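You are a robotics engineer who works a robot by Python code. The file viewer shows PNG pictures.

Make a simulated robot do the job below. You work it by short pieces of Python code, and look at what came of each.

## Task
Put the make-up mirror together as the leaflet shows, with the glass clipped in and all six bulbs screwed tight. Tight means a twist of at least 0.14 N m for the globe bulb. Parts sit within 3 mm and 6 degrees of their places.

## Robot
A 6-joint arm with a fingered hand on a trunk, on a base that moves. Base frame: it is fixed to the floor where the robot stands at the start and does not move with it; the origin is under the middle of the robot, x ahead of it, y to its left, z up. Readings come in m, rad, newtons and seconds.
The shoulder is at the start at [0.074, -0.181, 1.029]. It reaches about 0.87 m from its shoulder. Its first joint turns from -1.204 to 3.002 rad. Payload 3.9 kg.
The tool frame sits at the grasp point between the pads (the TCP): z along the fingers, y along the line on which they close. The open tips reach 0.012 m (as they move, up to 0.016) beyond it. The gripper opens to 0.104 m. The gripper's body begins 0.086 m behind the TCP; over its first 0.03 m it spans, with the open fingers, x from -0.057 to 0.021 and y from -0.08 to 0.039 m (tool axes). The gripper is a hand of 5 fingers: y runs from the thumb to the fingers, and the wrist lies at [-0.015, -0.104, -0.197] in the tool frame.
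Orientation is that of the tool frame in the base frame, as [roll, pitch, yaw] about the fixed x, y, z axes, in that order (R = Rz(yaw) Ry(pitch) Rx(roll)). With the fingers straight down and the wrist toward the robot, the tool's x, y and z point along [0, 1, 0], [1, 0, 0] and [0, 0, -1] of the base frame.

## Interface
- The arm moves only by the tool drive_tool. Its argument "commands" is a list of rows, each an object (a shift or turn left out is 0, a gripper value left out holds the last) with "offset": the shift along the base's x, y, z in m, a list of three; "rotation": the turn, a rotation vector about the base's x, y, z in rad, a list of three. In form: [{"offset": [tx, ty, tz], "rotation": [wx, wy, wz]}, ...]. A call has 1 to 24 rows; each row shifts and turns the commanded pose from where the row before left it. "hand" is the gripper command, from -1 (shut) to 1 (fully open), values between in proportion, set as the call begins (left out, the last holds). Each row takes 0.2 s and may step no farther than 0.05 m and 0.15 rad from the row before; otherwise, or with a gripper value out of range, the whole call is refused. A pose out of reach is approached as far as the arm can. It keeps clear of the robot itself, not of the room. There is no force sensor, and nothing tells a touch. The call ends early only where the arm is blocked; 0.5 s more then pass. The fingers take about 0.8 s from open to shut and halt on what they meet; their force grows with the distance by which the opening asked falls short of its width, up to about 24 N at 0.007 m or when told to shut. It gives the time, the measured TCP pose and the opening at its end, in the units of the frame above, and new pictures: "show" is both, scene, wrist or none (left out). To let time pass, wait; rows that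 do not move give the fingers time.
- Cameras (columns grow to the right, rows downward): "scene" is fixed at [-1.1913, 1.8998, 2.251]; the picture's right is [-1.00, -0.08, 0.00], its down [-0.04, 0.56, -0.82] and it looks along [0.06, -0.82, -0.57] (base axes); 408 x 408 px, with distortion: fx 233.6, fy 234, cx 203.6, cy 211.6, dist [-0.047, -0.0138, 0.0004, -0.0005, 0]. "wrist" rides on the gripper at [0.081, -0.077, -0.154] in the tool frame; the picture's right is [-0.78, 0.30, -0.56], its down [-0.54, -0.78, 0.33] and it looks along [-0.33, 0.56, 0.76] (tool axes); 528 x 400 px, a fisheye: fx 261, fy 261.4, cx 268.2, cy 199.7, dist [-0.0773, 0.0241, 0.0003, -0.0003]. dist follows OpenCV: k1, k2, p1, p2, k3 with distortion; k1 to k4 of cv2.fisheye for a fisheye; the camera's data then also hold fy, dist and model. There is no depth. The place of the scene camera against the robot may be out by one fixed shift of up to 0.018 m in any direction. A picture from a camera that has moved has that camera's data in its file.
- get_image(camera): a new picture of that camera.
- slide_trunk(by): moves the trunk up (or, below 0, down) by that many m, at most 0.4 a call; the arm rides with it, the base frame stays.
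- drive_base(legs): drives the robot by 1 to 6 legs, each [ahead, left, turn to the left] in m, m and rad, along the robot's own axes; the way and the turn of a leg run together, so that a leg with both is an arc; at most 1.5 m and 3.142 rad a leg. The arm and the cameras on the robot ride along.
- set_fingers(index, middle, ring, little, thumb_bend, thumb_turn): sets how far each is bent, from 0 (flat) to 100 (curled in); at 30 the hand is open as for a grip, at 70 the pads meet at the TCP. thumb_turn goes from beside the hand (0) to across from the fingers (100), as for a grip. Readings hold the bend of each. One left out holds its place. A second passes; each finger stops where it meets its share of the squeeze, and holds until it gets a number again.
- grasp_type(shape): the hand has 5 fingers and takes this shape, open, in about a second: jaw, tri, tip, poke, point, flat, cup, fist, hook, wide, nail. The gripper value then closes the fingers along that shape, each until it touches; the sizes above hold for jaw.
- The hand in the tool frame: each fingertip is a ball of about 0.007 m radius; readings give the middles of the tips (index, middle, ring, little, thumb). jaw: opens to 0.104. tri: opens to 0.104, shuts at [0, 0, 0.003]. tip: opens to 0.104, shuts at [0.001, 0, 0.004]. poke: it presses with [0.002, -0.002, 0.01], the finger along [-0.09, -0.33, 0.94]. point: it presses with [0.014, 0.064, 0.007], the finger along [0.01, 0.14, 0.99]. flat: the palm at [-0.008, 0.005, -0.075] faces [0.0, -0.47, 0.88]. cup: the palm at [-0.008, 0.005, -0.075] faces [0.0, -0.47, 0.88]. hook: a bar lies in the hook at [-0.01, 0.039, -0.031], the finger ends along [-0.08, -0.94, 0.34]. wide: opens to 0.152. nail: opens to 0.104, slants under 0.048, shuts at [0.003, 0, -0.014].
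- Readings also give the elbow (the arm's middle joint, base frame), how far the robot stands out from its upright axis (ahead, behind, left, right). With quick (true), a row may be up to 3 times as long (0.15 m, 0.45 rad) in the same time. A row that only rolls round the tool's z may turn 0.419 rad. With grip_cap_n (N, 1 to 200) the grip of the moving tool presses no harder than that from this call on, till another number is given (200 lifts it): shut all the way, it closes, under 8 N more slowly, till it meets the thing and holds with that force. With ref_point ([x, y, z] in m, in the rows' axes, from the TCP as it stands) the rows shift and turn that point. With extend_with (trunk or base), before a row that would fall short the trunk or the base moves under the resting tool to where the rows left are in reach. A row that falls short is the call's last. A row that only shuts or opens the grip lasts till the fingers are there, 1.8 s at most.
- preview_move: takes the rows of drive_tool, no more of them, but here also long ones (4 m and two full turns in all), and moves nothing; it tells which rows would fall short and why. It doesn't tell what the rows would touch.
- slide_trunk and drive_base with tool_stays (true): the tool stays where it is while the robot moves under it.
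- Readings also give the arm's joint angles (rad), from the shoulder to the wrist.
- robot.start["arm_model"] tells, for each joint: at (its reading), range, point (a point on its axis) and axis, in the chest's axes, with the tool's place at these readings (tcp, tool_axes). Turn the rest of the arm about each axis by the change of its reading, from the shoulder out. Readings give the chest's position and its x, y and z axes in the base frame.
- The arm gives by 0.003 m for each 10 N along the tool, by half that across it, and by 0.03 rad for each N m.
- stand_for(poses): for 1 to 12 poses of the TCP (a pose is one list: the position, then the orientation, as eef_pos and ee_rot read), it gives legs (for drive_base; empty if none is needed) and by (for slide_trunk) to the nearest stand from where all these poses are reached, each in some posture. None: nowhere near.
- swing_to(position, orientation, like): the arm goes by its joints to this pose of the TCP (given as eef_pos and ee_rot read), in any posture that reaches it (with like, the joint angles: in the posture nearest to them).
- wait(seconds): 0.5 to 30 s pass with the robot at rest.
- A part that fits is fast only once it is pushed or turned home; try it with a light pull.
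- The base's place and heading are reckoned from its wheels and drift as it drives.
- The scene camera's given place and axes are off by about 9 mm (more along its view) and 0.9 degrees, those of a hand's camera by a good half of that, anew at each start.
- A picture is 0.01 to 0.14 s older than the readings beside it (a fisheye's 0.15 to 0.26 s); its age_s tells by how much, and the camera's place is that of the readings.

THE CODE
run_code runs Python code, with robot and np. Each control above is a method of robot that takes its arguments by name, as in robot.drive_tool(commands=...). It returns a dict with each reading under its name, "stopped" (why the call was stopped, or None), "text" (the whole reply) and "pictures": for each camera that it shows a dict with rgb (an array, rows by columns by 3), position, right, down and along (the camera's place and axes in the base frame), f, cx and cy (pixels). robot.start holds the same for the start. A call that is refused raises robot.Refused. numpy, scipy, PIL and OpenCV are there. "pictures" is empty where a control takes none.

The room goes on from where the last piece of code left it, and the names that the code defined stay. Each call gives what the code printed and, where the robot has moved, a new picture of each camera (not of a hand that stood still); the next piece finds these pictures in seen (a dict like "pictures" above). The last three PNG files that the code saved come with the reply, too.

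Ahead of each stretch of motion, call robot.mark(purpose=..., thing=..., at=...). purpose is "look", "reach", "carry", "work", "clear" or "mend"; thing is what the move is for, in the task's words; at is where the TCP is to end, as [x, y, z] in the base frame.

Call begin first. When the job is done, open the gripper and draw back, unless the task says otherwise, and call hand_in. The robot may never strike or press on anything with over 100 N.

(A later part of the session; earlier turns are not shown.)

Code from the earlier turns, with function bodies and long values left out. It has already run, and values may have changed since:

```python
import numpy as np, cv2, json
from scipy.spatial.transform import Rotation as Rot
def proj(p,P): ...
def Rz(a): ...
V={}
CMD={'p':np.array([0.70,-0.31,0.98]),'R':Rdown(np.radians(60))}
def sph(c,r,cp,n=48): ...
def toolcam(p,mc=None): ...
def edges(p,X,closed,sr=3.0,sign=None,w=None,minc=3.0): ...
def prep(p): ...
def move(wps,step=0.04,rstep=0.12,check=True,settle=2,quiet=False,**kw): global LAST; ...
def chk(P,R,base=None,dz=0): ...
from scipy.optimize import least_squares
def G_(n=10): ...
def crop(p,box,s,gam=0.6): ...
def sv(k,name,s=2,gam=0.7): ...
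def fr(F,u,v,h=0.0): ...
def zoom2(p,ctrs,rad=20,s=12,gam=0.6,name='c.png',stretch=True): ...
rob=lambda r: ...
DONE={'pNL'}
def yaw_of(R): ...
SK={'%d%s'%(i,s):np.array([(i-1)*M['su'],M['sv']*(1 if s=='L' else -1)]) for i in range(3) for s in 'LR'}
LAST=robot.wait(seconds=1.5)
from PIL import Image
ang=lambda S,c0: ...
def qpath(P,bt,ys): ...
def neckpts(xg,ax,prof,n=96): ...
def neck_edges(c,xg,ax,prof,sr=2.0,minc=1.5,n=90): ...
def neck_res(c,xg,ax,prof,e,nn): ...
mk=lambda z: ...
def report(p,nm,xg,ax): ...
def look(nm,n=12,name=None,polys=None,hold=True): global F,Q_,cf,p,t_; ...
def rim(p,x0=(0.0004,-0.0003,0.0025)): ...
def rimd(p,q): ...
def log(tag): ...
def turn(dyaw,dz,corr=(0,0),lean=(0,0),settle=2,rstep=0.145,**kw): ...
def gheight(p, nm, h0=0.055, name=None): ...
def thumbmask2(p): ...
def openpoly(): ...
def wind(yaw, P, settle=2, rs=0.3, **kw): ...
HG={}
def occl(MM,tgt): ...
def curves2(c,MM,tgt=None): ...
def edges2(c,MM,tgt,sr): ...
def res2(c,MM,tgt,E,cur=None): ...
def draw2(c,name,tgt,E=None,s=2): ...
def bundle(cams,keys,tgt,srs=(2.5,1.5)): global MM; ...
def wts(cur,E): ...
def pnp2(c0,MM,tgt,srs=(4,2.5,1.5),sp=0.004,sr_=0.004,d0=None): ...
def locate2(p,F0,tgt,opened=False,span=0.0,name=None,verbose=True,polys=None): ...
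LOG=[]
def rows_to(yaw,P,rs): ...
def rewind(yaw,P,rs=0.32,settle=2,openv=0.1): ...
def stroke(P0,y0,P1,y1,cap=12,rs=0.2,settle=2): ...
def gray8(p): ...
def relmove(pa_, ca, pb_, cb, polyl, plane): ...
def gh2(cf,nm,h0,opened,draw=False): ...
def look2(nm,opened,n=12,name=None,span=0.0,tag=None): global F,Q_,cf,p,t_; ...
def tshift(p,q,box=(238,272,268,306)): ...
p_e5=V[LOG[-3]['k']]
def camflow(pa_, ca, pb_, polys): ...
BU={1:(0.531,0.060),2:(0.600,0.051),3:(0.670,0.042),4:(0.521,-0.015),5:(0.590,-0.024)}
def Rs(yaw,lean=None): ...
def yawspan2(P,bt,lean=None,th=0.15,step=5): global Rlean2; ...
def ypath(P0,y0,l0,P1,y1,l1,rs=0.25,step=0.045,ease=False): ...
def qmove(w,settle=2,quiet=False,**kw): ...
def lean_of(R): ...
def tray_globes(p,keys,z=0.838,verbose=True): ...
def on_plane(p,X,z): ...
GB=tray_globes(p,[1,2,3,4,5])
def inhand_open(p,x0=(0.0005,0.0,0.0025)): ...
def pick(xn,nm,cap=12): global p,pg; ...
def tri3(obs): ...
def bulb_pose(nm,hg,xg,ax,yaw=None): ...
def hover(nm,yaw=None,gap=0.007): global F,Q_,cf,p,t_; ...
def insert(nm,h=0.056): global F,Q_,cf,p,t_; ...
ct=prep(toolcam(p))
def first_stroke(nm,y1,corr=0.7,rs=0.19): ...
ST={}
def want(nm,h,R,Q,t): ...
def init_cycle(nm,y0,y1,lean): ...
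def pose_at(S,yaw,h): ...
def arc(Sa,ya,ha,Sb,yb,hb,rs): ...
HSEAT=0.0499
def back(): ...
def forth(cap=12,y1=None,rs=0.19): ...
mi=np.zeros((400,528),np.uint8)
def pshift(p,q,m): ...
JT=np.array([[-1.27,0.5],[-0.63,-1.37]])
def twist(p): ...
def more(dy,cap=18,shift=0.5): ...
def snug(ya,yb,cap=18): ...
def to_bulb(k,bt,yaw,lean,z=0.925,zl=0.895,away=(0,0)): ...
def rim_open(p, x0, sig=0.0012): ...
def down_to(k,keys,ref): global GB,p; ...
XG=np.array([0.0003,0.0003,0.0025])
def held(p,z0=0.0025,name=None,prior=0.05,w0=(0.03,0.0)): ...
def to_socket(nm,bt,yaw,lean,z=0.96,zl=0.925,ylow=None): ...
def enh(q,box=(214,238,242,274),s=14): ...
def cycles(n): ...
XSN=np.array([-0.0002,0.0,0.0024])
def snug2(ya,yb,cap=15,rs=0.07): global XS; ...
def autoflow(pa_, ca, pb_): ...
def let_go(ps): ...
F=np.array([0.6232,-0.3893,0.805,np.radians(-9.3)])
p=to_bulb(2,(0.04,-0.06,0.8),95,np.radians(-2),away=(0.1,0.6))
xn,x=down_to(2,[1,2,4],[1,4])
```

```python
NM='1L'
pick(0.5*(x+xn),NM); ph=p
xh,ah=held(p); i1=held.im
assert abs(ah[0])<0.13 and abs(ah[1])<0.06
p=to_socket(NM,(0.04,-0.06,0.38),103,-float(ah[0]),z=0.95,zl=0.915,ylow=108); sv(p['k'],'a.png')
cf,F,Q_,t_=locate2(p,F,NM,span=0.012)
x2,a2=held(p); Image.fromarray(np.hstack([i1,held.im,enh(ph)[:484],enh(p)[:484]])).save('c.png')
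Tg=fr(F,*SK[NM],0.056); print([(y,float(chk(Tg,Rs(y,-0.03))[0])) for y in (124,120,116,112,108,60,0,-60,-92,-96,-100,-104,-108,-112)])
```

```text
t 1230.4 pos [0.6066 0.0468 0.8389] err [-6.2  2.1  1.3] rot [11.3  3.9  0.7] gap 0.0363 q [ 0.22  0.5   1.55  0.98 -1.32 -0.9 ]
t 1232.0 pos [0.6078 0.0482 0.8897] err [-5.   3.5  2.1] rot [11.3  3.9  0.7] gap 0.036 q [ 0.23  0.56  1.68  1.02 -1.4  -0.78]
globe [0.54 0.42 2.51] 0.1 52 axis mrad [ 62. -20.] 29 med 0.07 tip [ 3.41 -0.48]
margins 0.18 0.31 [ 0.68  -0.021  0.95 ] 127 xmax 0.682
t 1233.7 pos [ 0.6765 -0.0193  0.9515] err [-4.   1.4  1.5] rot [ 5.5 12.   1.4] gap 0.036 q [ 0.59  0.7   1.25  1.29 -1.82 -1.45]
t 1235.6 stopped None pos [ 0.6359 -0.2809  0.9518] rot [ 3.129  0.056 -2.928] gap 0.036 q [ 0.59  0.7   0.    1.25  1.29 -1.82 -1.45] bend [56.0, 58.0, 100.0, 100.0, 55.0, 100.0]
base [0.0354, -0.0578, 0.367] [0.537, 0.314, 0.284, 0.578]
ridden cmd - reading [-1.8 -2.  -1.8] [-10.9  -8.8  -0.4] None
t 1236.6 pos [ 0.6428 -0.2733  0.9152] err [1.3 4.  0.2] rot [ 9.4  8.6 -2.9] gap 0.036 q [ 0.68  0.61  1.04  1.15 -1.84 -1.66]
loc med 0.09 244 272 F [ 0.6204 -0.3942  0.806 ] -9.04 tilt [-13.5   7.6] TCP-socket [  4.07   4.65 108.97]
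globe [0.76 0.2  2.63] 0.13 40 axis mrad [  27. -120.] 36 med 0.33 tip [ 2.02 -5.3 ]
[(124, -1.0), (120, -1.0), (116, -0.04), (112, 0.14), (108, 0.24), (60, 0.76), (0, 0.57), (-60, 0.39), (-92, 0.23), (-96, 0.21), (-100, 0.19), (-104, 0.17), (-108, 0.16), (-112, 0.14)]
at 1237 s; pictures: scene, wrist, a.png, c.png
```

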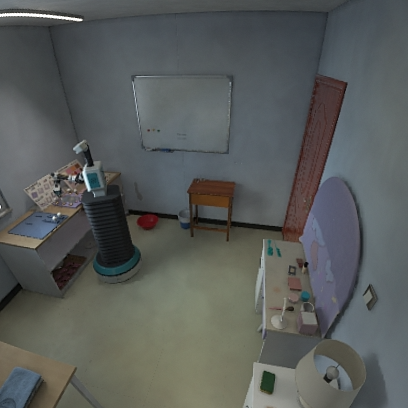

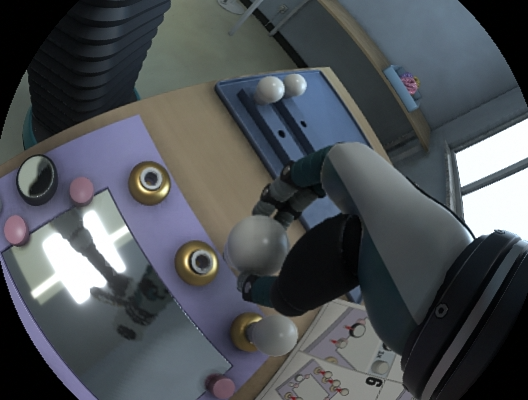

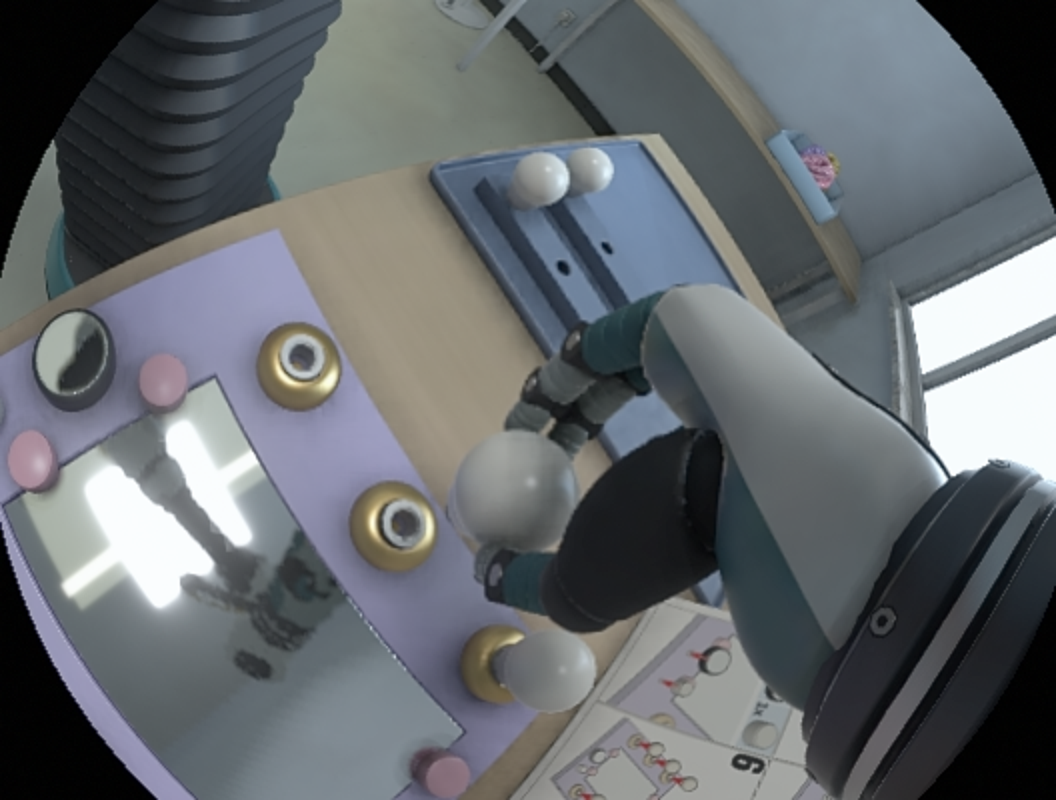

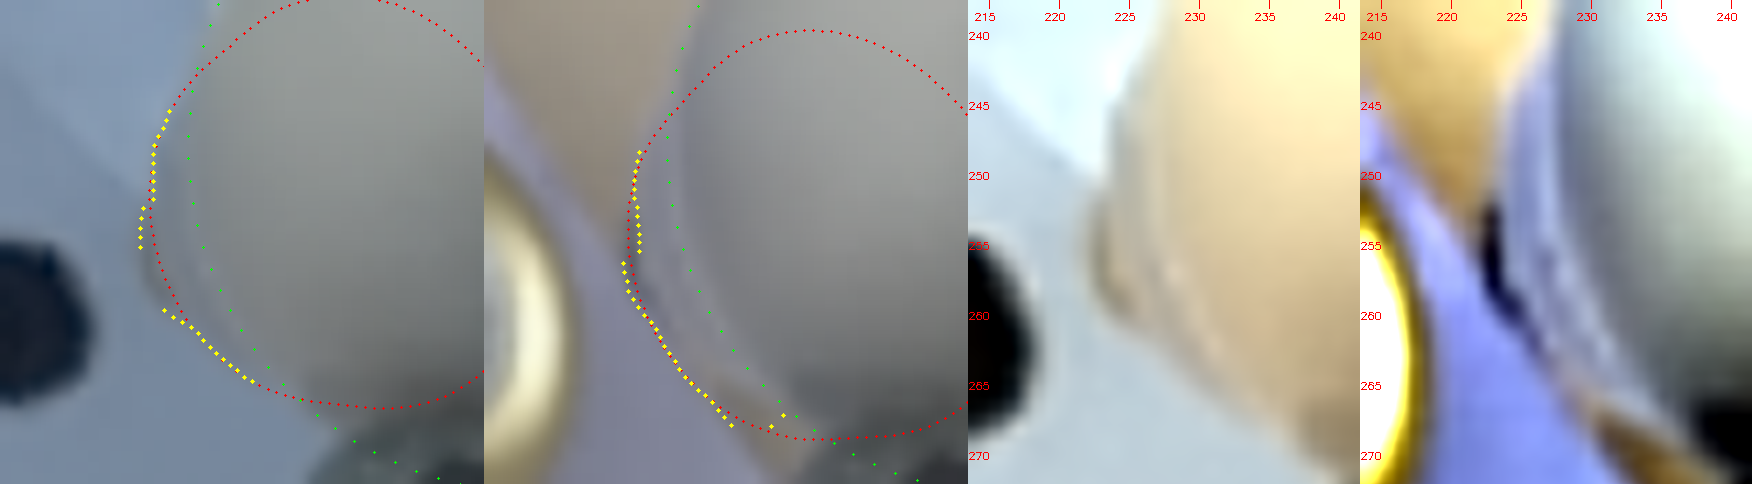

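```python
def resync(w):
    global cf,F,Q_,t_
    B_=Rot.from_rotvec(w).as_matrix(); CMD['R']=B_@CMD['R']; p['cR']=CMD['R'].copy(); cf,F,Q_,t_=locate2(p,F,NM)
resync([0.0085,0.0105,0.0])
xg=np.array([0.00055,0.0003,0.0025]); ax=np.array([0.056,-0.012,1.]); ax/=np.linalg.norm(ax)
hover(NM,110)
```

```text
loc med 0.09 245 272 F [ 0.6193 -0.3932  0.806 ] -9.04 tilt [-3.  -0.4] TCP-socket [  4.08   4.6  109.  ]
t 1238.4 pos [ 0.6383 -0.2792  0.8821] err [0.9 2.2 2.8] rot [ 1.8 -5.3  2.2] gap 0.036 q [ 0.69  0.58  0.92  1.1  -1.8  -1.8 ]
loc med 0.08 211 229 F [ 0.6194 -0.3918  0.8048] -9.24 tilt [ 1.  -0.5] TCP-socket [-0.01 -1.54 74.51]
globe-socket [-0.52 -1.45] h 71.99 | tip [-0.41 -1.45] h 26.0 | lean mrad [3. 0.]
at 1238 s; pictures: scene, wrist, c.png
```

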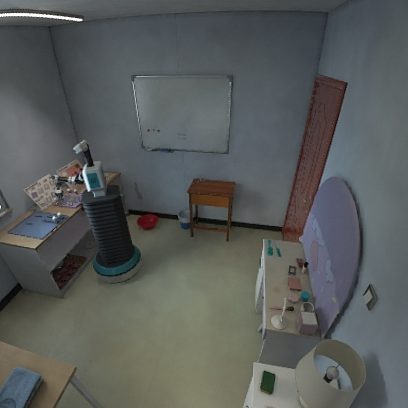

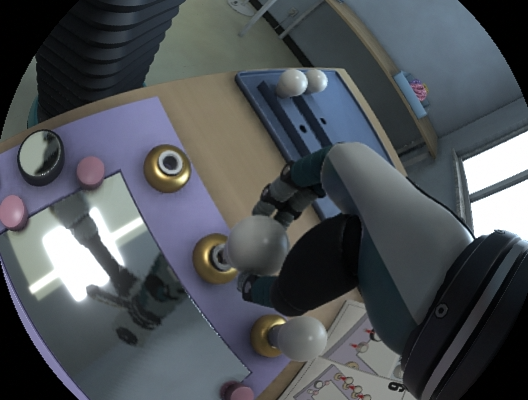

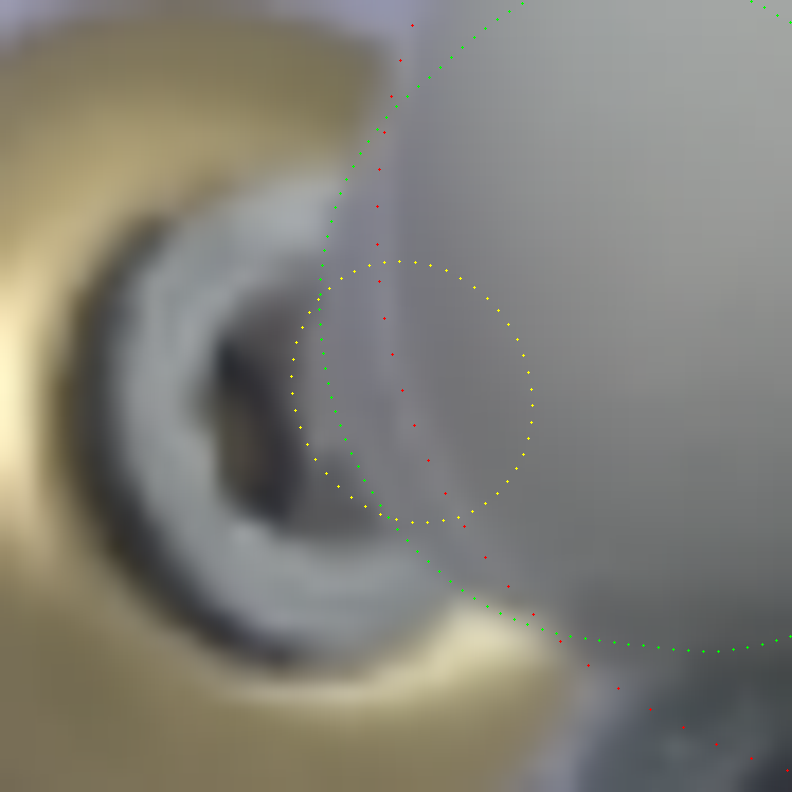

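```python
insert(NM)
```

```text
t 1240.1 pos [ 0.6403 -0.2753  0.8648] err [2.2 4.7 1.5] rot [ 1.8 -7.3  0.2] gap 0.0351 q [ 0.71  0.56  0.84  1.06 -1.77 -1.85]
loc med 0.09 192 212 F [ 0.6187 -0.3926  0.8036] -9.24 tilt [ 2.1 -0.4] TCP-socket [ 0.99  0.74 59.69]
    in globe h 58.31 side -0.09 r 22.22 med 0.11 39
globe-socket [0.48 0.83] h 57.17 | tip [0.55 0.83] h 11.2 | lean mrad [2. 0.]
rim change px [(-98, 0.62), (-93, 0.12), (-88, 0.12), (-83, 0.75), (-78, 0.0), (-73, 0.25), (-58, 0.5), (-53, 0.5), (-48, 0.5), (-43, 0.5)]
box origin 195 210 scale 10
at 1240 s; pictures: scene, wrist, c.png
```

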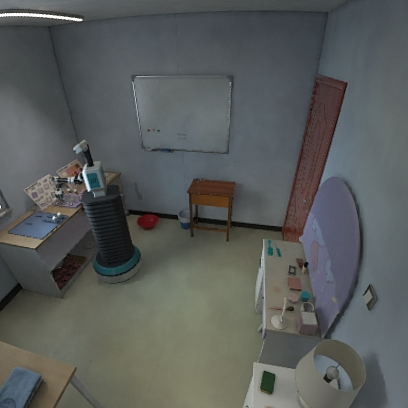

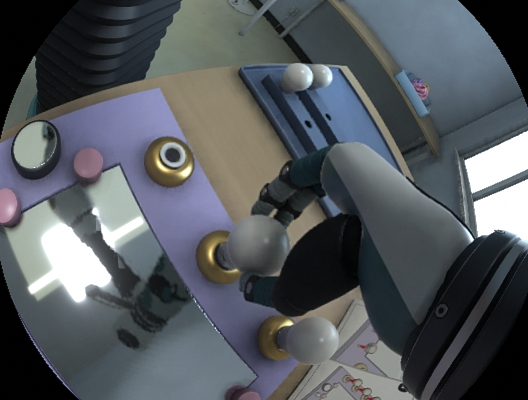

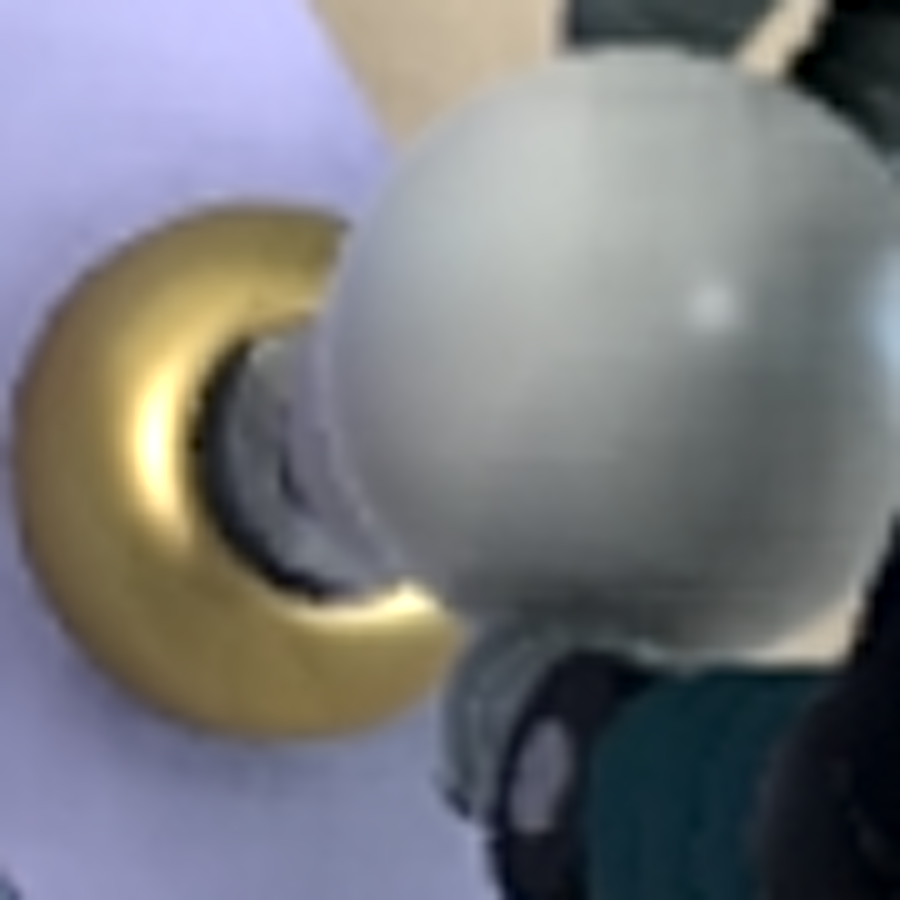

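```python
for j in range(ph['k'],p['k']+1): print(j,end=''); twist(V[j])
for l in LOG:
    if l['tag'] in('in','end1'): print(l['nm'],l['tag'],end=''); twist(V[l['k']])
Image.fromarray(np.hstack([np.array(crop(V[j],(205,150,365,330),3,0.5)) for j in (ph['k'],p['k']-1,p['k'])])).save('a.png')
```

```text
497    thumb dx -0.58 dy 0.12 ( 0.85 ) index px [ 0.94  1.6  -0.1 ] tips x [ 8.4 -9.  -1. ]
498    thumb dx -0.61 dy 0.06 ( 0.73 ) index px [ 0.91  1.3  -0.1 ] tips x [ 8.4 -9.  -1. ]
499    thumb dx -0.58 dy 0.12 ( 0.73 ) index px [0.9 1.4 0.1] tips x [ 8.4 -9.  -1. ]
500    thumb dx -1.78 dy 0.09 ( 0.76 ) index px [ 0.9  0.3 -0.1] tips x [ 9.1 -9.  -0.9]
2R in    thumb dx -0.13 dy 0.06 ( 0.7 ) index px [ 0.89  0.4  -0.1 ] tips x [ 9.  -9.4 -0.2]
2R end1    thumb dx -1.32 dy -0.56 ( 0.91 ) index px [0.96 0.8  0.6 ] tips x [ 8.3 -9.4 -1.2]
1R in    thumb dx -0.08 dy 0.4 ( 0.84 ) index px [0.91 0.3  0.4 ] tips x [ 8.5 -9.9  0.4]
1R end1    thumb dx 0.19 dy -0.31 ( 0.88 ) index px [0.96 1.4  0.  ] tips x [ 7.9 -9.9  0.4]
1L in    thumb dx -1.78 dy 0.09 ( 0.76 ) index px [ 0.9  0.3 -0.1] tips x [ 9.1 -9.  -0.9]
at 1240 s; pictures: a.png
```

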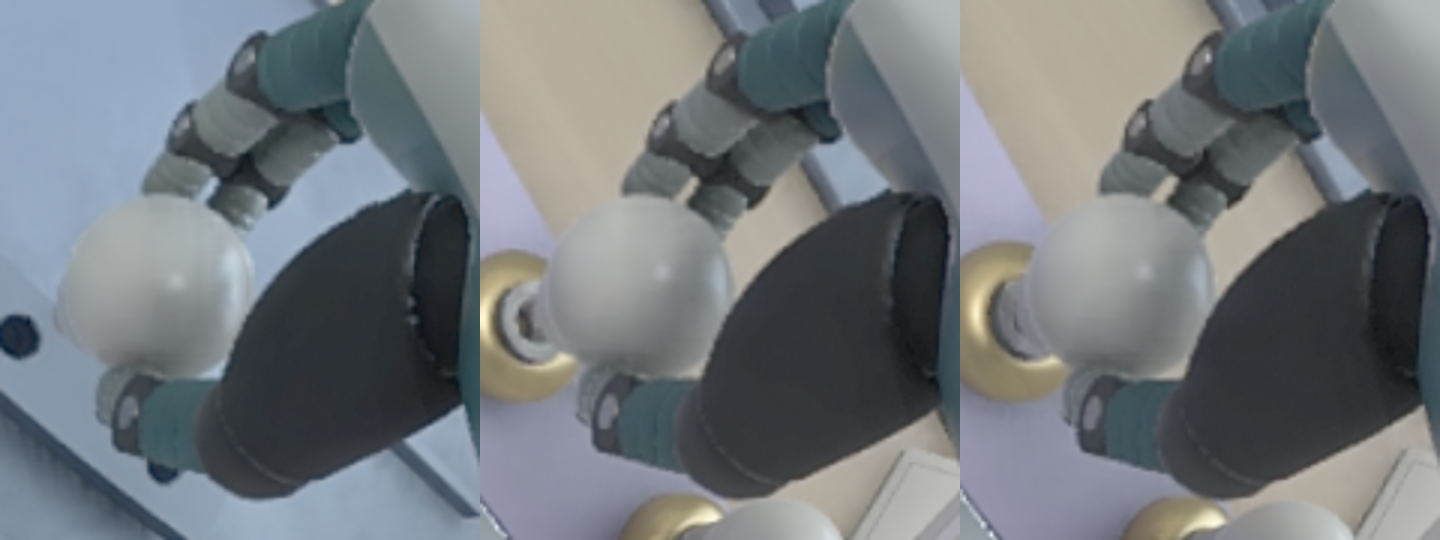

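```python
def gpos(q):
    ct=prep(toolcam(q)); best_=None
    for x0 in (-0.002,0.0005):
        x=np.array([x0,0,0.0022])
        for sr in (3,1.5,1.0):
            S=sph(x,0.0223,ct['position'],120); a=ang(proj(ct,S),proj(ct,x[None])[0]); use=((a>-158)&(a<-8))|((a>58)&(a<72))
            i,e,n,st=edges(ct,S,True,sr,minc=4); m=use[i]; i,e,n=i[m],e[m],n[m]
            s=least_squares(lambda y: np.r_[rob(np.sum((proj(ct,sph(y,0.0223,ct['position'],120)[i])-e)*n,1)/0.3),(y[2]-0.0022)/0.00005],x,x_scale=0.001); x=s.x
        sc=np.sum(np.abs(s.fun[:-1])<1)
        if best_ is None or sc>best_[0]: best_=(sc,x)
    return best_[1]
JI_=np.array([(proj(ct,(np.array([0.009,0.036,-0.015])+0.001*e)[None])-proj(ct,np.array([[0.009,0.036,-0.015]])))[0] for e in np.eye(3)[:2]]).T
def state(q):
    g=gpos(q)*1000; t=np.linalg.solve(JT,tshift(q,p_e5)[1:]); i=np.linalg.solve(JI_,pshift(q,p_e5,mi>0)[1:]); return np.round([g[0],t[0],i[0]],2)
for nm in ('2R','1R'):
    l=[l for l in LOG if l['nm']==nm and l['tag']=='pre'][-1]; a,b=state(V[l['k']+1]),state(V[l['k']+2]); print(nm,'globe, thumb, index x: gripped',a,'twisted',b,'slip',round((b-a)@[-2,1,1],2))
print('1L hover->in',state(V[p['k']-1]),state(p))
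for l in LOG:
    if l['tag'][:3] in('end','mor'): s_=state(V[l['k']]); print(l['nm'],l['tag'],s_,'thumb-index',round(s_[1]-s_[2],2))
```

```text
2R globe, thumb, index x: gripped [ 0.31  0.31 -0.83] twisted [-0.27 -4.17  0.13] slip -2.36
1R globe, thumb, index x: gripped [-0.73 -0.05 -0.19] twisted [-2.12 -2.48  1.07] slip 1.61
1L hover->in [ 1.29 -0.58 -1.06] [ 0.96 -1.78 -0.19]
2L end2 [1.05 0.16 0.36] thumb-index -0.2
2L end3 [ 0.51 -0.12 -0.11] thumb-index -0.01
2L end4 [-0.34 -0.19  0.05] thumb-index -0.24
2L end4 [-0.06 -0.71  0.45] thumb-index -1.16
2L end5 [ 0.3 -0.  -0. ] thumb-index 0.0
2L end6 [ 0.17 -2.17  0.09] thumb-index -2.26
2L end6b [ 0.53 -1.97  0.16] thumb-index -2.13
2R end1 [ 0.86 -1.32 -0.75] thumb-index -0.57
2R end2 [ 1.22 -0.06 -0.67] thumb-index 0.61
2R end3 [ 1.21 -0.26 -0.11] thumb-index -0.15
2R end4 [ 0.6  -0.66  0.32] thumb-index -0.98
2R end5 [-0.2  -2.1  -0.15] thumb-index -1.95
2R more [ 0.45 -1.71  0.79] thumb-index -2.5
1R end1 [ 1.11  0.19 -1.04] thumb-index 1.23
1R end2 [-0.29  0.12 -0.06] thumb-index 0.18
1R end3 [-1.04  0.25 -0.33] thumb-index 0.58
1R end4 [-0.11 -0.05  0.26] thumb-index -0.31
1R end5 [-0.52 -2.61 -0.45] thumb-index -2.16
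1R more [ 0.36 -1.21 -0.06] thumb-index -1.15
at 1240 s; pictures: none, as the robot has not moved
```

```python
first_stroke(NM,-106)
assert 0.056<look2.h<0.0578
init_cycle(NM,110,-106,-0.04)
cycles(2); print(state(p)); sv(p['k'],'a.png')
```

```text
t 1244.6 pos [ 0.6372 -0.2764  0.864 ] err [0.3 3.6 1.7] rot [5.  0.1 2.7] gap 0.0343 q [ 0.7   0.17  0.82 -0.43 -1.88  2.  ]
loc med 0.08 274 303 F [ 0.6194 -0.3922  0.8026] -9.91 tilt [1.7 4.8] TCP-socket [-2.17 -0.17 59.77]
    end1 globe h 57.04 side 0.26 r 22.4 med 0.11 50
    thumb [0.95 0.2  0.8 ]
socket in cmd [ 0.637  -0.2806  0.8596] [ 0.6391 -0.2802  0.8576]
loc med 0.08 193 212 F [ 0.6188 -0.3921  0.8029] -9.29 tilt [0.4 4.9] TCP-socket [ 0.09 -0.69 61.01]
    open2 globe h 56.37 side -0.25 r 22.1 med 0.12 60
loc med 0.08 272 300 F [ 0.6207 -0.3918  0.8008] -8.77 tilt [3.  0.2] TCP-socket [ 0.81 -0.4  58.94]
    end2 globe h 55.33 side 0.17 r 22.28 med 0.12 45
    expected 55.01 thumb [0.93 1.1  1.6 ] tip x -0.0008 t 1254.6
loc med 0.08 187 203 F [ 0.6189 -0.3926  0.8018] -9.13 tilt [1.5 3.9] TCP-socket [ 0.16  0.37 58.83]
    open3 globe h 54.94 side -0.28 r 22.08 med 0.12 64
loc med 0.08 267 298 F [ 0.619  -0.3916  0.8001] -9.24 tilt [-0.2  4.3] TCP-socket [ 1.18 -0.23 56.8 ]
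    end3 globe h 53.43 side 0.16 r 22.3 med 0.12 48
    expected 53.36 thumb [0.95 0.3  0.5 ] tip x 0.0003 t 1265.0
[-0.79 -0.32  0.28]
at 1265 s; pictures: scene, wrist, a.png
```

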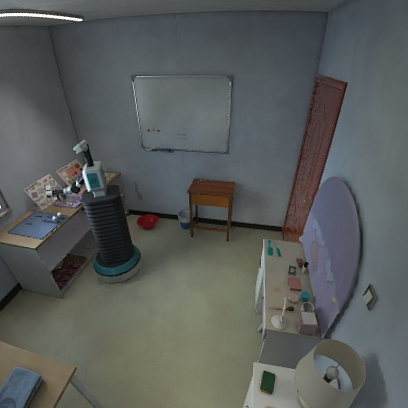

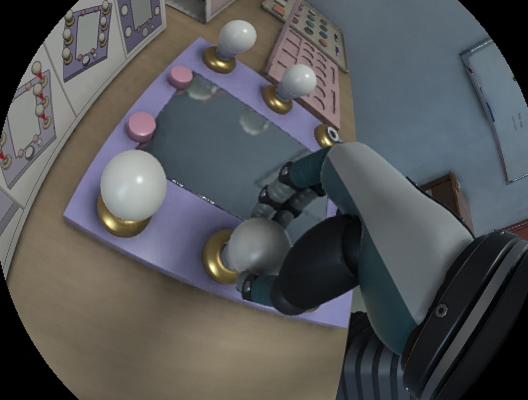

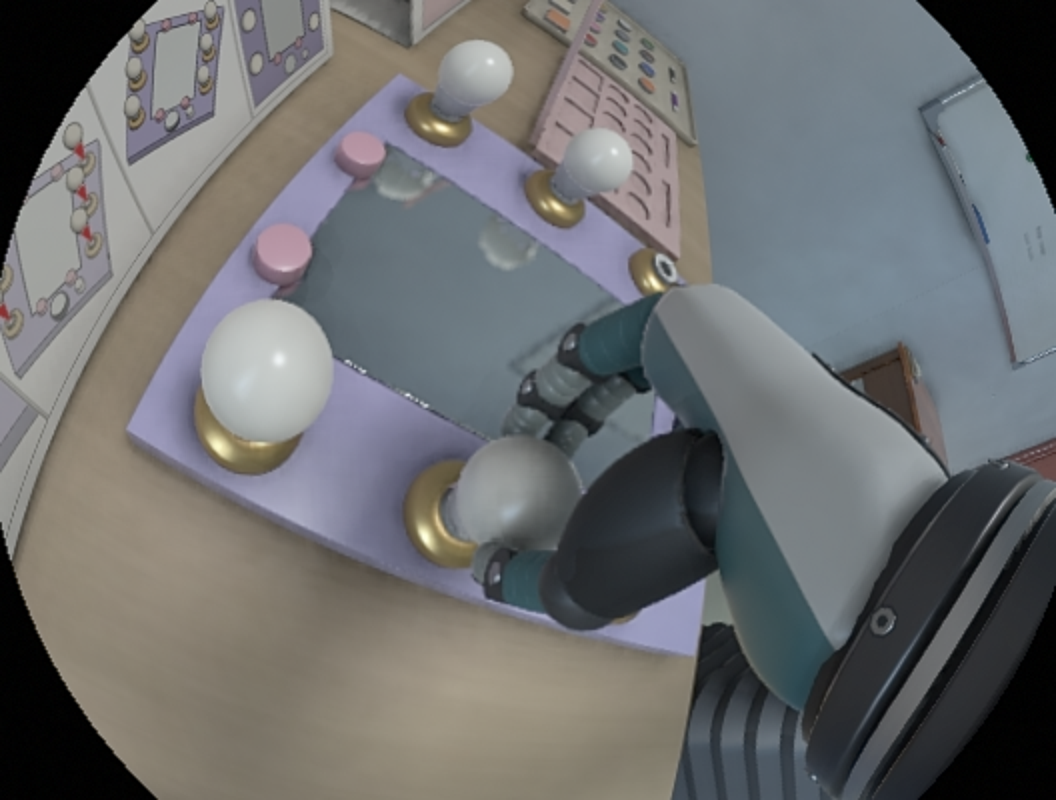

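```python
cycles(2); print(state(p)); p5=p; zoom2(p,[(250,245)],rad=60,s=6,gam=0.8)
```

```text
loc med 0.08 178 203 F [ 0.6175 -0.3924  0.8021] -9.42 tilt [0.9 2.2] TCP-socket [ 0.98  0.3  55.52]
    open4 globe h 53.33 side -0.3 r 22.09 med 0.12 65
loc med 0.08 267 295 F [ 0.6174 -0.3906  0.8   ] -9.41 tilt [ 0.9 -3.3] TCP-socket [ 1.54 -0.41 54.41]
    end4 globe h 51.72 side 0.24 r 22.23 med 0.12 48
    expected 51.67 thumb [0.94 1.   1.7 ] tip x -0.0011 t 1276.1
loc med 0.08 183 203 F [ 0.6192 -0.3908  0.8025] -9.32 tilt [-1.3  1.7] TCP-socket [-0.88 -1.7  53.57]
    open5 globe h 51.42 side -0.36 r 22.1 med 0.13 58
loc med 0.08 269 302 F [ 0.6188 -0.3913  0.7991] -9.11 tilt [-2.1  2.1] TCP-socket [-0.3   0.15 53.14]
    end5 globe h 50.5 side 0.23 r 22.32 med 0.12 52
    expected 49.9 thumb [0.94 1.6  1.5 ] tip x -0.0009 t 1286.6
[ 0.39 -1.43  0.97]
box origin 190 185 scale 6
at 1287 s; pictures: scene, wrist, c.png
```

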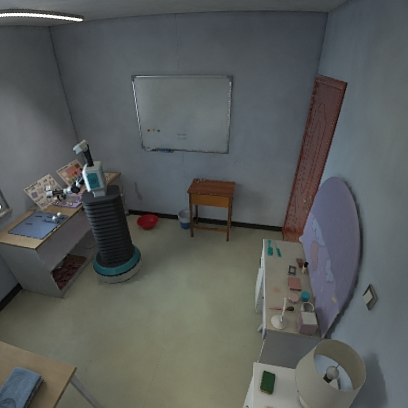

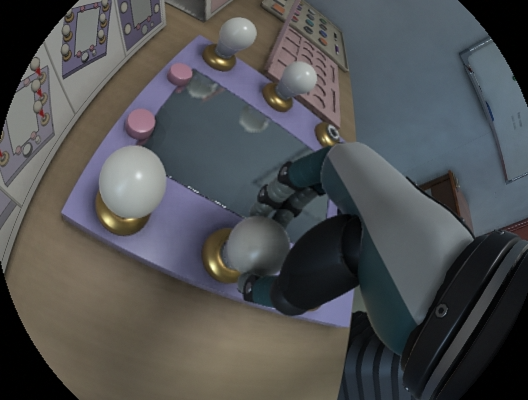

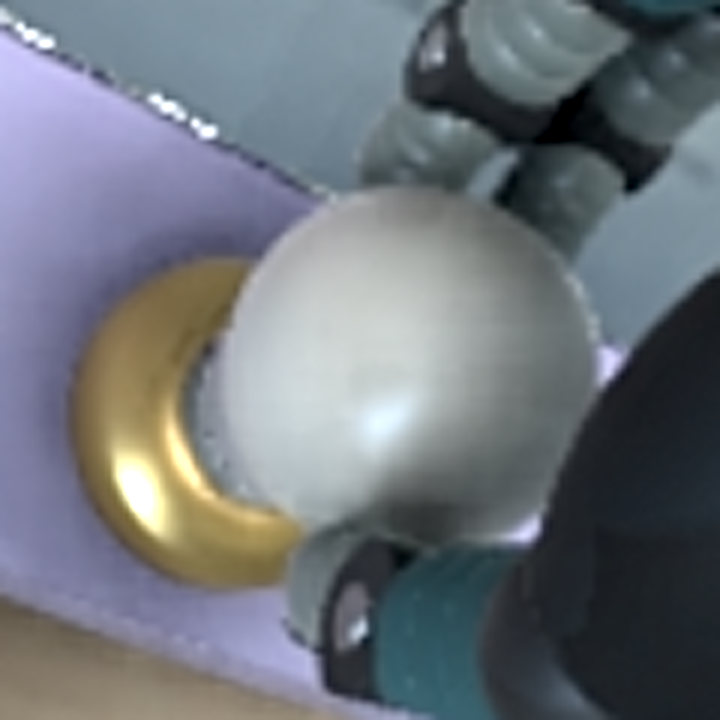

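```python
move([],check=False,settle=3,hand=0.1,grip_cap_n=200,quiet=True); look2(NM,True,tag='rel5',n=25); pr5=p; cr5=cf
dt,dr=autoflow(p,cf,p5); print('held against free',np.round(dt*1000,2),np.round(dr*1000,1))
ST['B']=0.5*(ST['B']+Q_@np.r_[SK[NM],0.055]+t_); B=ST['B']; h=0.0503; XS=XSN
Sat=lambda y: ST['A']+(ST['B']-ST['A'])*(ST['y0']-y)/(ST['y0']-ST['y1'])
qmove(arc(B,-106,h,Sat(-6),-6,h,0.3),quiet=True); look2(NM,True,tag='pre'); S_=Q_@np.r_[SK[NM],0.055]+t_; print('off',np.round((S_-Sat(-6))*1000,2))
S_=Sat(-6)+0.8*(S_-Sat(-6))
move([pose_at(S_,-6,h)],settle=3,check=False,hand=-1,grip_cap_n=12,quiet=True); print('gripped',state(G_(10)))
Sm=0.5*(S_+B)
move(arc(S_,-6,h,Sm,-56,h,0.14),rstep=0.149,settle=2); look2(NM,False,tag='snug'); print(state(p)); zoom2(p,[(250,245)],rad=60,s=6,gam=0.8)
```

```text
loc med 0.07 283 307 F [ 0.6205 -0.3916  0.8003] -9.1 tilt [-4.4  1.7] TCP-socket [-1.83  0.18 51.95]
    rel5 globe h 50.18 side 0.16 r 22.32 med 0.08 60
held against free [ 1.64 -0.05  1.1 ] [ 0.2 -1.9 -0. ]
loc med 0.08 95 108 F [ 0.6205 -0.3901  0.8018] -9.27 tilt [-0.1 -5.6] TCP-socket [-1.32 -0.74 51.88]
    pre globe h 49.92 side 0.34 r 22.45 med 0.1 60
off [1.45 0.79 0.81]
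gripped [-0.22  0.11 -0.46]
t 1294.3 pos [ 0.6384 -0.2784  0.8582] err [0.2 0.4 4.8] rot [-7.5  4.6 11.7] gap 0.0328 q [ 0.36  0.21  1.33 -0.44 -1.53  1.25]
loc med 0.08 300 333 F [ 0.6204 -0.3873  0.8011] -9.65 tilt [-3.6 -7.7] TCP-socket [-0.49 -3.05 52.38]
    snug globe h 50.02 side -0.03 r 22.33 med 0.06 44
[ 2.6  -4.44 -0.03]
box origin 190 185 scale 6
at 1294 s; pictures: scene, wrist, c.png
```

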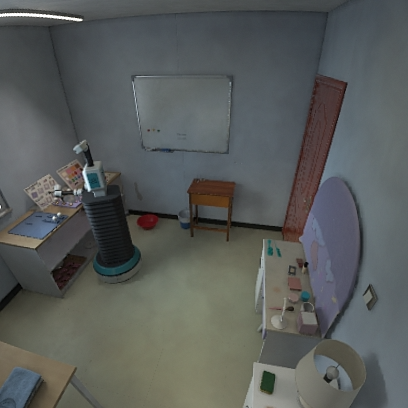

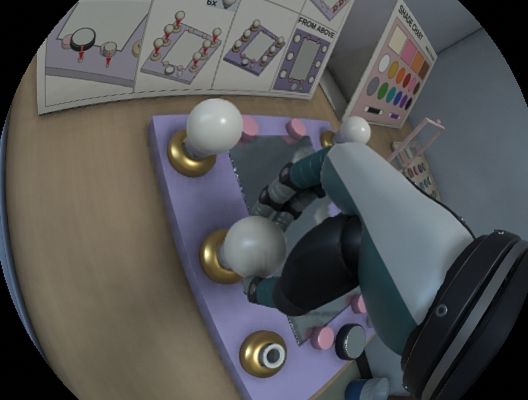

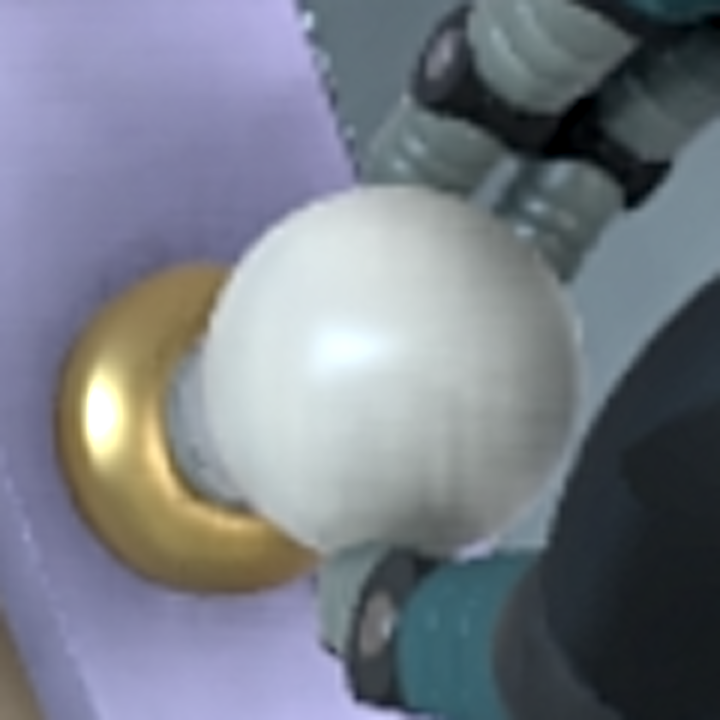

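```python
ps=p; let_go(ps)
robot.mark(purpose='look',thing='bulb',at=list(np.round(CMD['p'],3)))
S_=Q_@np.r_[SK[NM],0.055]+t_; print('moved',np.round((S_-Sm)*1000,2))
qmove(arc(0.5*(S_+Sm),-56,h,B+0.5*(S_-Sm),-106,h,0.25),settle=3,quiet=True); look2(NM,True,tag='rel6',n=25); pr6=p; cr6=cf
# the same rim points in both pictures
def gdiff(ca,cb,nm):
    cp=ca['position']; X=np.r_[SK[nm],0.0502]; out=[]
    for c in (ca,cb):
        c=dict(c); c.pop('mask',None); S=sph(X,0.0223,c['position'],120); uv=proj(c,S); a=ang(uv,proj(c,X[None])[0]); i,e,n,st=edges(c,S,True,1.6,minc=5); o=np.full(120,np.nan); o[i]=np.sum((e-uv[i])*n,1); o[~(((a>-165)&(a<-8))|((a>58)&(a<135)))]=np.nan
        N=np.zeros((120,2)); N[i]=n; out.append((o,N,c,S))
    d=out[1][0]-out[0][0]; m=np.isfinite(d); c,S=out[0][2],out[0][3]; J=np.sum((proj(c,S+[0,0,0.001])-proj(c,S))*out[0][1],1)
    side=np.cross(np.r_[SK[nm]-cp[:2],0],[0,0,1]); side/=np.linalg.norm(side); J2=np.sum((proj(c,S+0.001*side)-proj(c,S))*out[0][1],1)
    s=least_squares(lambda y: rob((J[m]*y[0]+J2[m]*y[1]-d[m])/0.15),[0,0]); return np.round(s.x,3),int(m.sum())
print('height change, side (mm)',gdiff(cr5,cr6,NM))
for nm in ('2L','2R','1R'):
    print(nm,[np.round(gh2(c_,nm,0.0498,True)*1000,2) for c_ in (cr5,cr6)])
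```

```text
t 1295.9 pos [ 0.6406 -0.2763  0.8589] err [2.4 2.5 5.5] rot [-2.3  4.5  6.6] gap 0.0564 q [ 0.37  0.2   1.33 -0.44 -1.53  1.25]
loc med 0.08 308 328 F [ 0.6188 -0.3905  0.801 ] -9.39 tilt [-3.  -2.8] TCP-socket [ 1.04  0.17 52.49]
    rel globe h 50.34 side -0.11 r 22.26 med 0.11 70
held against free: TCP shift mm [-1.56 -3.4   0.07] turn mrad [-5.05  0.35  4.35] -> N m 0.15
moved [-0.82  0.16  0.19]
loc med 0.08 274 303 F [ 0.6186 -0.3913  0.8015] -9.04 tilt [ 1.5 -1.9] TCP-socket [ 0.75  0.16 51.15]
    rel6 globe h 50.38 side 0.27 r 22.36 med 0.12 65
height change, side (mm) (array([0.159, 0.107]), 64)
2L [array([49.74,  0.1 , 22.44]), array([49.76,  0.15, 22.44])]
2R [array([49.98,  0.12, 22.41]), array([50.02,  0.11, 22.37])]
1R [array([50.01,  0.07, 22.27]), array([50.1 ,  0.03, 22.25])]
at 1297 s; pictures: scene, wrist
```

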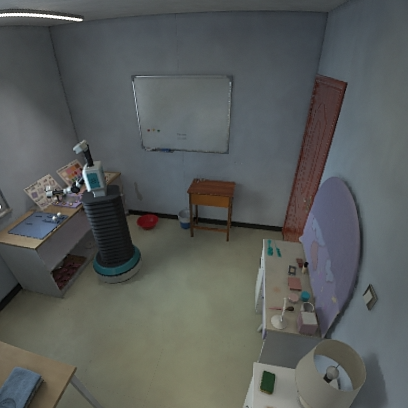

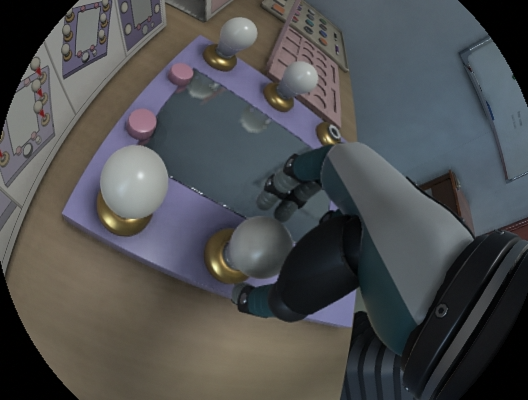

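```python
ST['B']=Q_@np.r_[SK[NM],0.055]+t_; ST['h']=HSEAT
def snug3(ya,yb,cap=18,opened=False):
    global XS,p
    nm=ST['nm']; y=yaw_of(CMD['R']); y=y if y<ST['y0']+1 else y-360; h=0.050; XS=XSN; B=ST['B']
    robot.mark(purpose='work',thing='bulb',at=list(np.round(CMD['p'],3)))
    move(([] if opened else [(CMD['p'].copy(),CMD['R'].copy())]*2)+arc(B,y,h,B,ya,h,0.14),rstep=0.149,hand=0.1,grip_cap_n=200,quiet=True,settle=2)
    look2(nm,True,tag='pre'); S_=Q_@np.r_[SK[nm],0.055]+t_; print('    off',np.round((S_-B)*1000,2)); assert np.linalg.norm(S_-B)<0.005
    S_=B+0.6*(S_-B); ST['B']=S_
    move([pose_at(S_,ya,h)],settle=3,check=False,hand=-1,grip_cap_n=cap,quiet=True)
    assert 0.028<LAST['finger_gap']<0.043,LAST['finger_gap']
    a=state(G_(10))
    move(arc(S_,ya,h,S_,yb,h,0.07),settle=2); XS=np.array([0.0002,0,0.0022])
    look2(nm,False,tag='snug',n=20); b=state(p); print('globe, thumb, index x: gripped',a,'twisted',b)
    zoom2(p,[(250,245)],rad=60,s=6,gam=0.8)
snug3(-90,-106,opened=True); let_go(p)
```

```text
loc med 0.08 311 340 F [ 0.6206 -0.3901  0.8013] -8.99 tilt [-2.2 -1.5] TCP-socket [-1.18 -1.43 52.56]
    pre globe h 50.19 side -0.15 r 22.34 med 0.12 62
    off [ 1.68  1.22 -0.17]
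t 1301.5 pos [ 0.6364 -0.2761  0.8572] err [-1.4  2.6  3.4] rot [-1.8  6.7 10.4] gap 0.0338 q [ 0.7   0.17  0.8  -0.43 -1.85  2.01]
loc med 0.08 278 300 F [ 0.6203 -0.3912  0.8019] -9.78 tilt [-4.8 -2. ] TCP-socket [-1.62  0.58 51.84]
    snug globe h 50.05 side 0.13 r 22.3 med 0.12 47
globe, thumb, index x: gripped [-0.16 -0.05  0.02] twisted [ 1.42 -2.59  0.65]
box origin 190 185 scale 6
t 1303.3 pos [ 0.6382 -0.277   0.8569] err [0.4 1.7 3.1] rot [-1.1  5.5  3.4] gap 0.0571 q [ 0.7   0.17  0.79 -0.42 -1.85  2.02]
loc med 0.08 274 301 F [ 0.6198 -0.3908  0.8015] -9.3 tilt [-5.1 -0.2] TCP-socket [-0.06  0.12 52.31]
    rel globe h 50.14 side 0.22 r 22.32 med 0.09 57
held against free: TCP shift mm [-1.74  0.6  -0.44] turn mrad [-1.79 -0.69  8.73] -> N m 0.29
at 1303 s; pictures: scene, wrist, c.png
```

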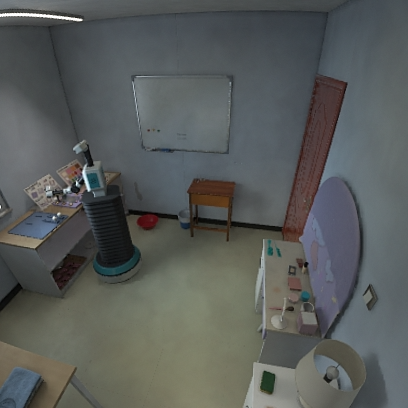

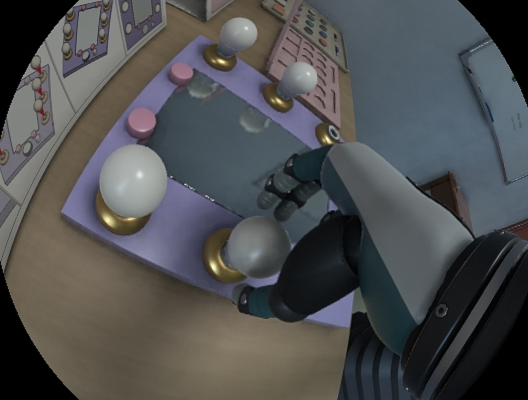

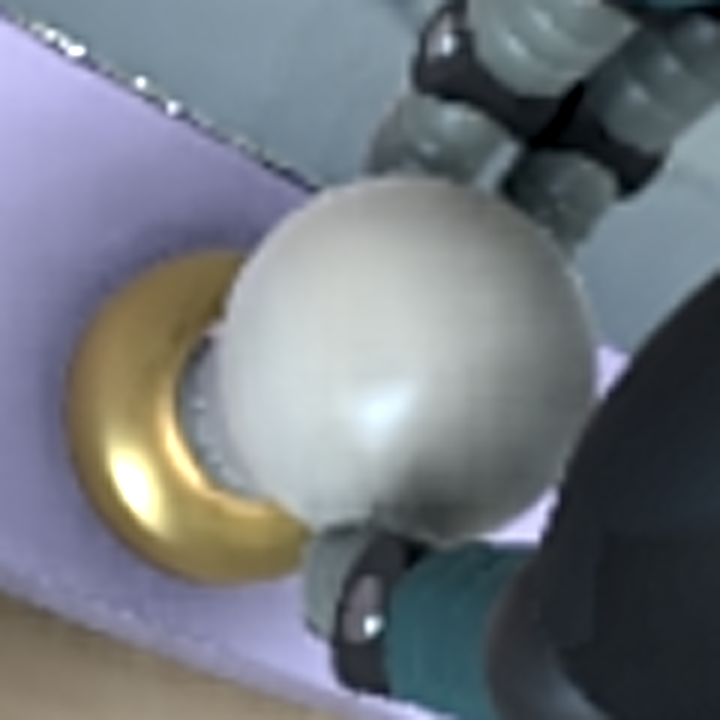

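```python
DONE.add('b1L'); HG['1L']=0.0500; HG['2R']=0.0500; HG['1R']=0.0500; HSEAT=0.0500
F=np.array([0.6195,-0.391,0.8015,np.radians(-9.2)])
p=to_bulb(4,(-0.02,-0.125,0.8),95,np.radians(-2),z=0.921,zl=0.891,away=(-0.4,0.2)); sv(p['k'],'a.png')
```

```text
margins 0.59 0.63 [ 0.581 -0.194  0.921] 70
least margin on the way 0.04
t 1306.7 pos [ 0.5811 -0.192   0.9245] err [0.5 2.4 3.5] rot [ 3.9 -5.7  7.3] gap 0.0571 q [ 0.18  0.64  1.84  1.06 -1.43 -0.65]
t 1308.8 stopped None pos [ 0.5334 -0.0245  0.9253] rot [ 3.137  0.036 -3.057] gap 0.057 q [ 0.18  0.64  0.    1.84  1.06 -1.42 -0.65] bend [48.0, 48.0, 95.0, 96.0, 48.0, 100.0]
base [-0.0169, -0.1244, 0.8] [0.517, 0.302, 0.284, 0.455]
ridden cmd - reading [ 2.   4.8 -4.3] [-4.7  0.7  2.5] None
t 1310.5 pos [ 0.5307 -0.0231  0.895 ] err [-1.6 -2.8  4. ] rot [ 4.7 -0.7 -2.5] gap 0.057 q [ 0.16  0.59  1.79  1.02 -1.39 -0.71]
at 1311 s; pictures: scene, wrist, a.png
```

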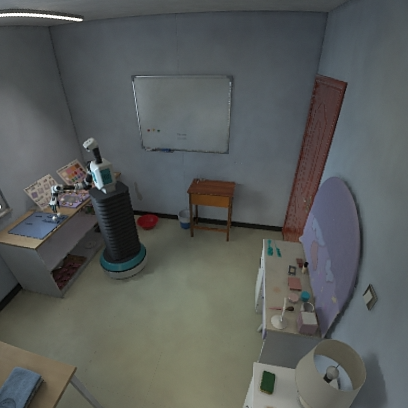

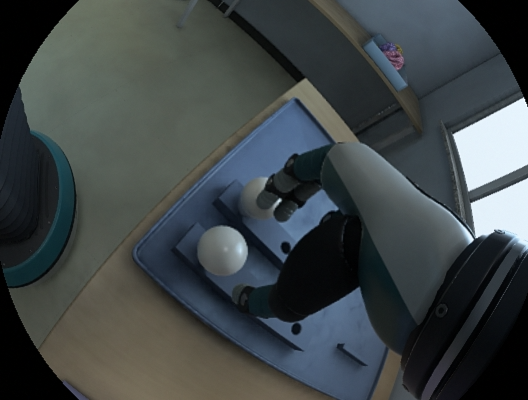

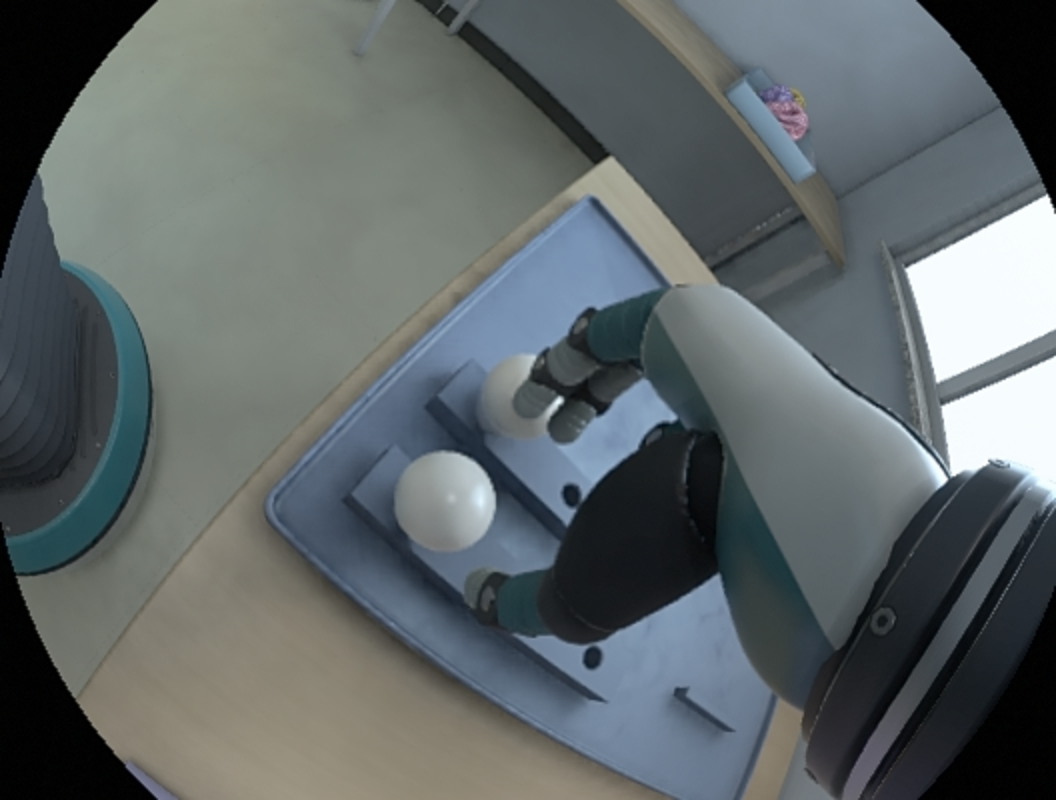

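```python
def down_to(k,keys,ref,yaw=None):
    global p,GB
    GB=tray_globes(p,keys,z=F[2]+0.031); zs=np.median([g[2] for g in GB.values()]); g=on_plane(p,GB[k],0.5*(zs+GB[k][2])); print('height over the frame',round((g[2]-F[2])*1000,1))
    d=np.mean([GB[j][:2]-BU[j] for j in GB],0)
    for j in BU: BU[j]=tuple(np.array(BU[j])+d)
    Rp=CMD['R'].copy() if yaw is None else Rz(np.radians(yaw-yaw_of(CMD['R'])))@CMD['R']; Tp=g-Rp@XG
    move([(Tp+[0,0,0.035],Rp,0.025),(Tp+[0,0,0.0003],Rp,0.012)],rstep=0.145,settle=3)
    p=G_(15)
    if ref:
        G2=tray_globes(p,ref); g=g+np.mean([G2[j]-GB[j] for j in ref],0)
    xn=CMD['R'].T@(g-CMD['p']); print('expected',np.round(xn*1000,2)); x=rim_open(p,xn,sig=0.0012 if ref else 0.003)
    zoom2(p,[(255,248)],rad=60,s=6,gam=0.7); return xn,x
xn,x=down_to(4,[4],[],yaw=122)
```

```text
4 [ 0.5274 -0.0159  0.8333] med 0.084 72
height over the frame 31.8
t 1312.6 pos [ 0.5243 -0.0197  0.8402] err [-3.4 -3.7  4.1] rot [ 6.7  1.7 -3.7] gap 0.057 q [ 0.32  0.48  1.46  1.1  -1.6  -1.32]
expected [0.31 0.3  2.8 ]
globe in tool [-0.33  0.74  3.62] med 0.14 68
box origin 195 188 scale 6
at 1313 s; pictures: scene, wrist, c.png
```

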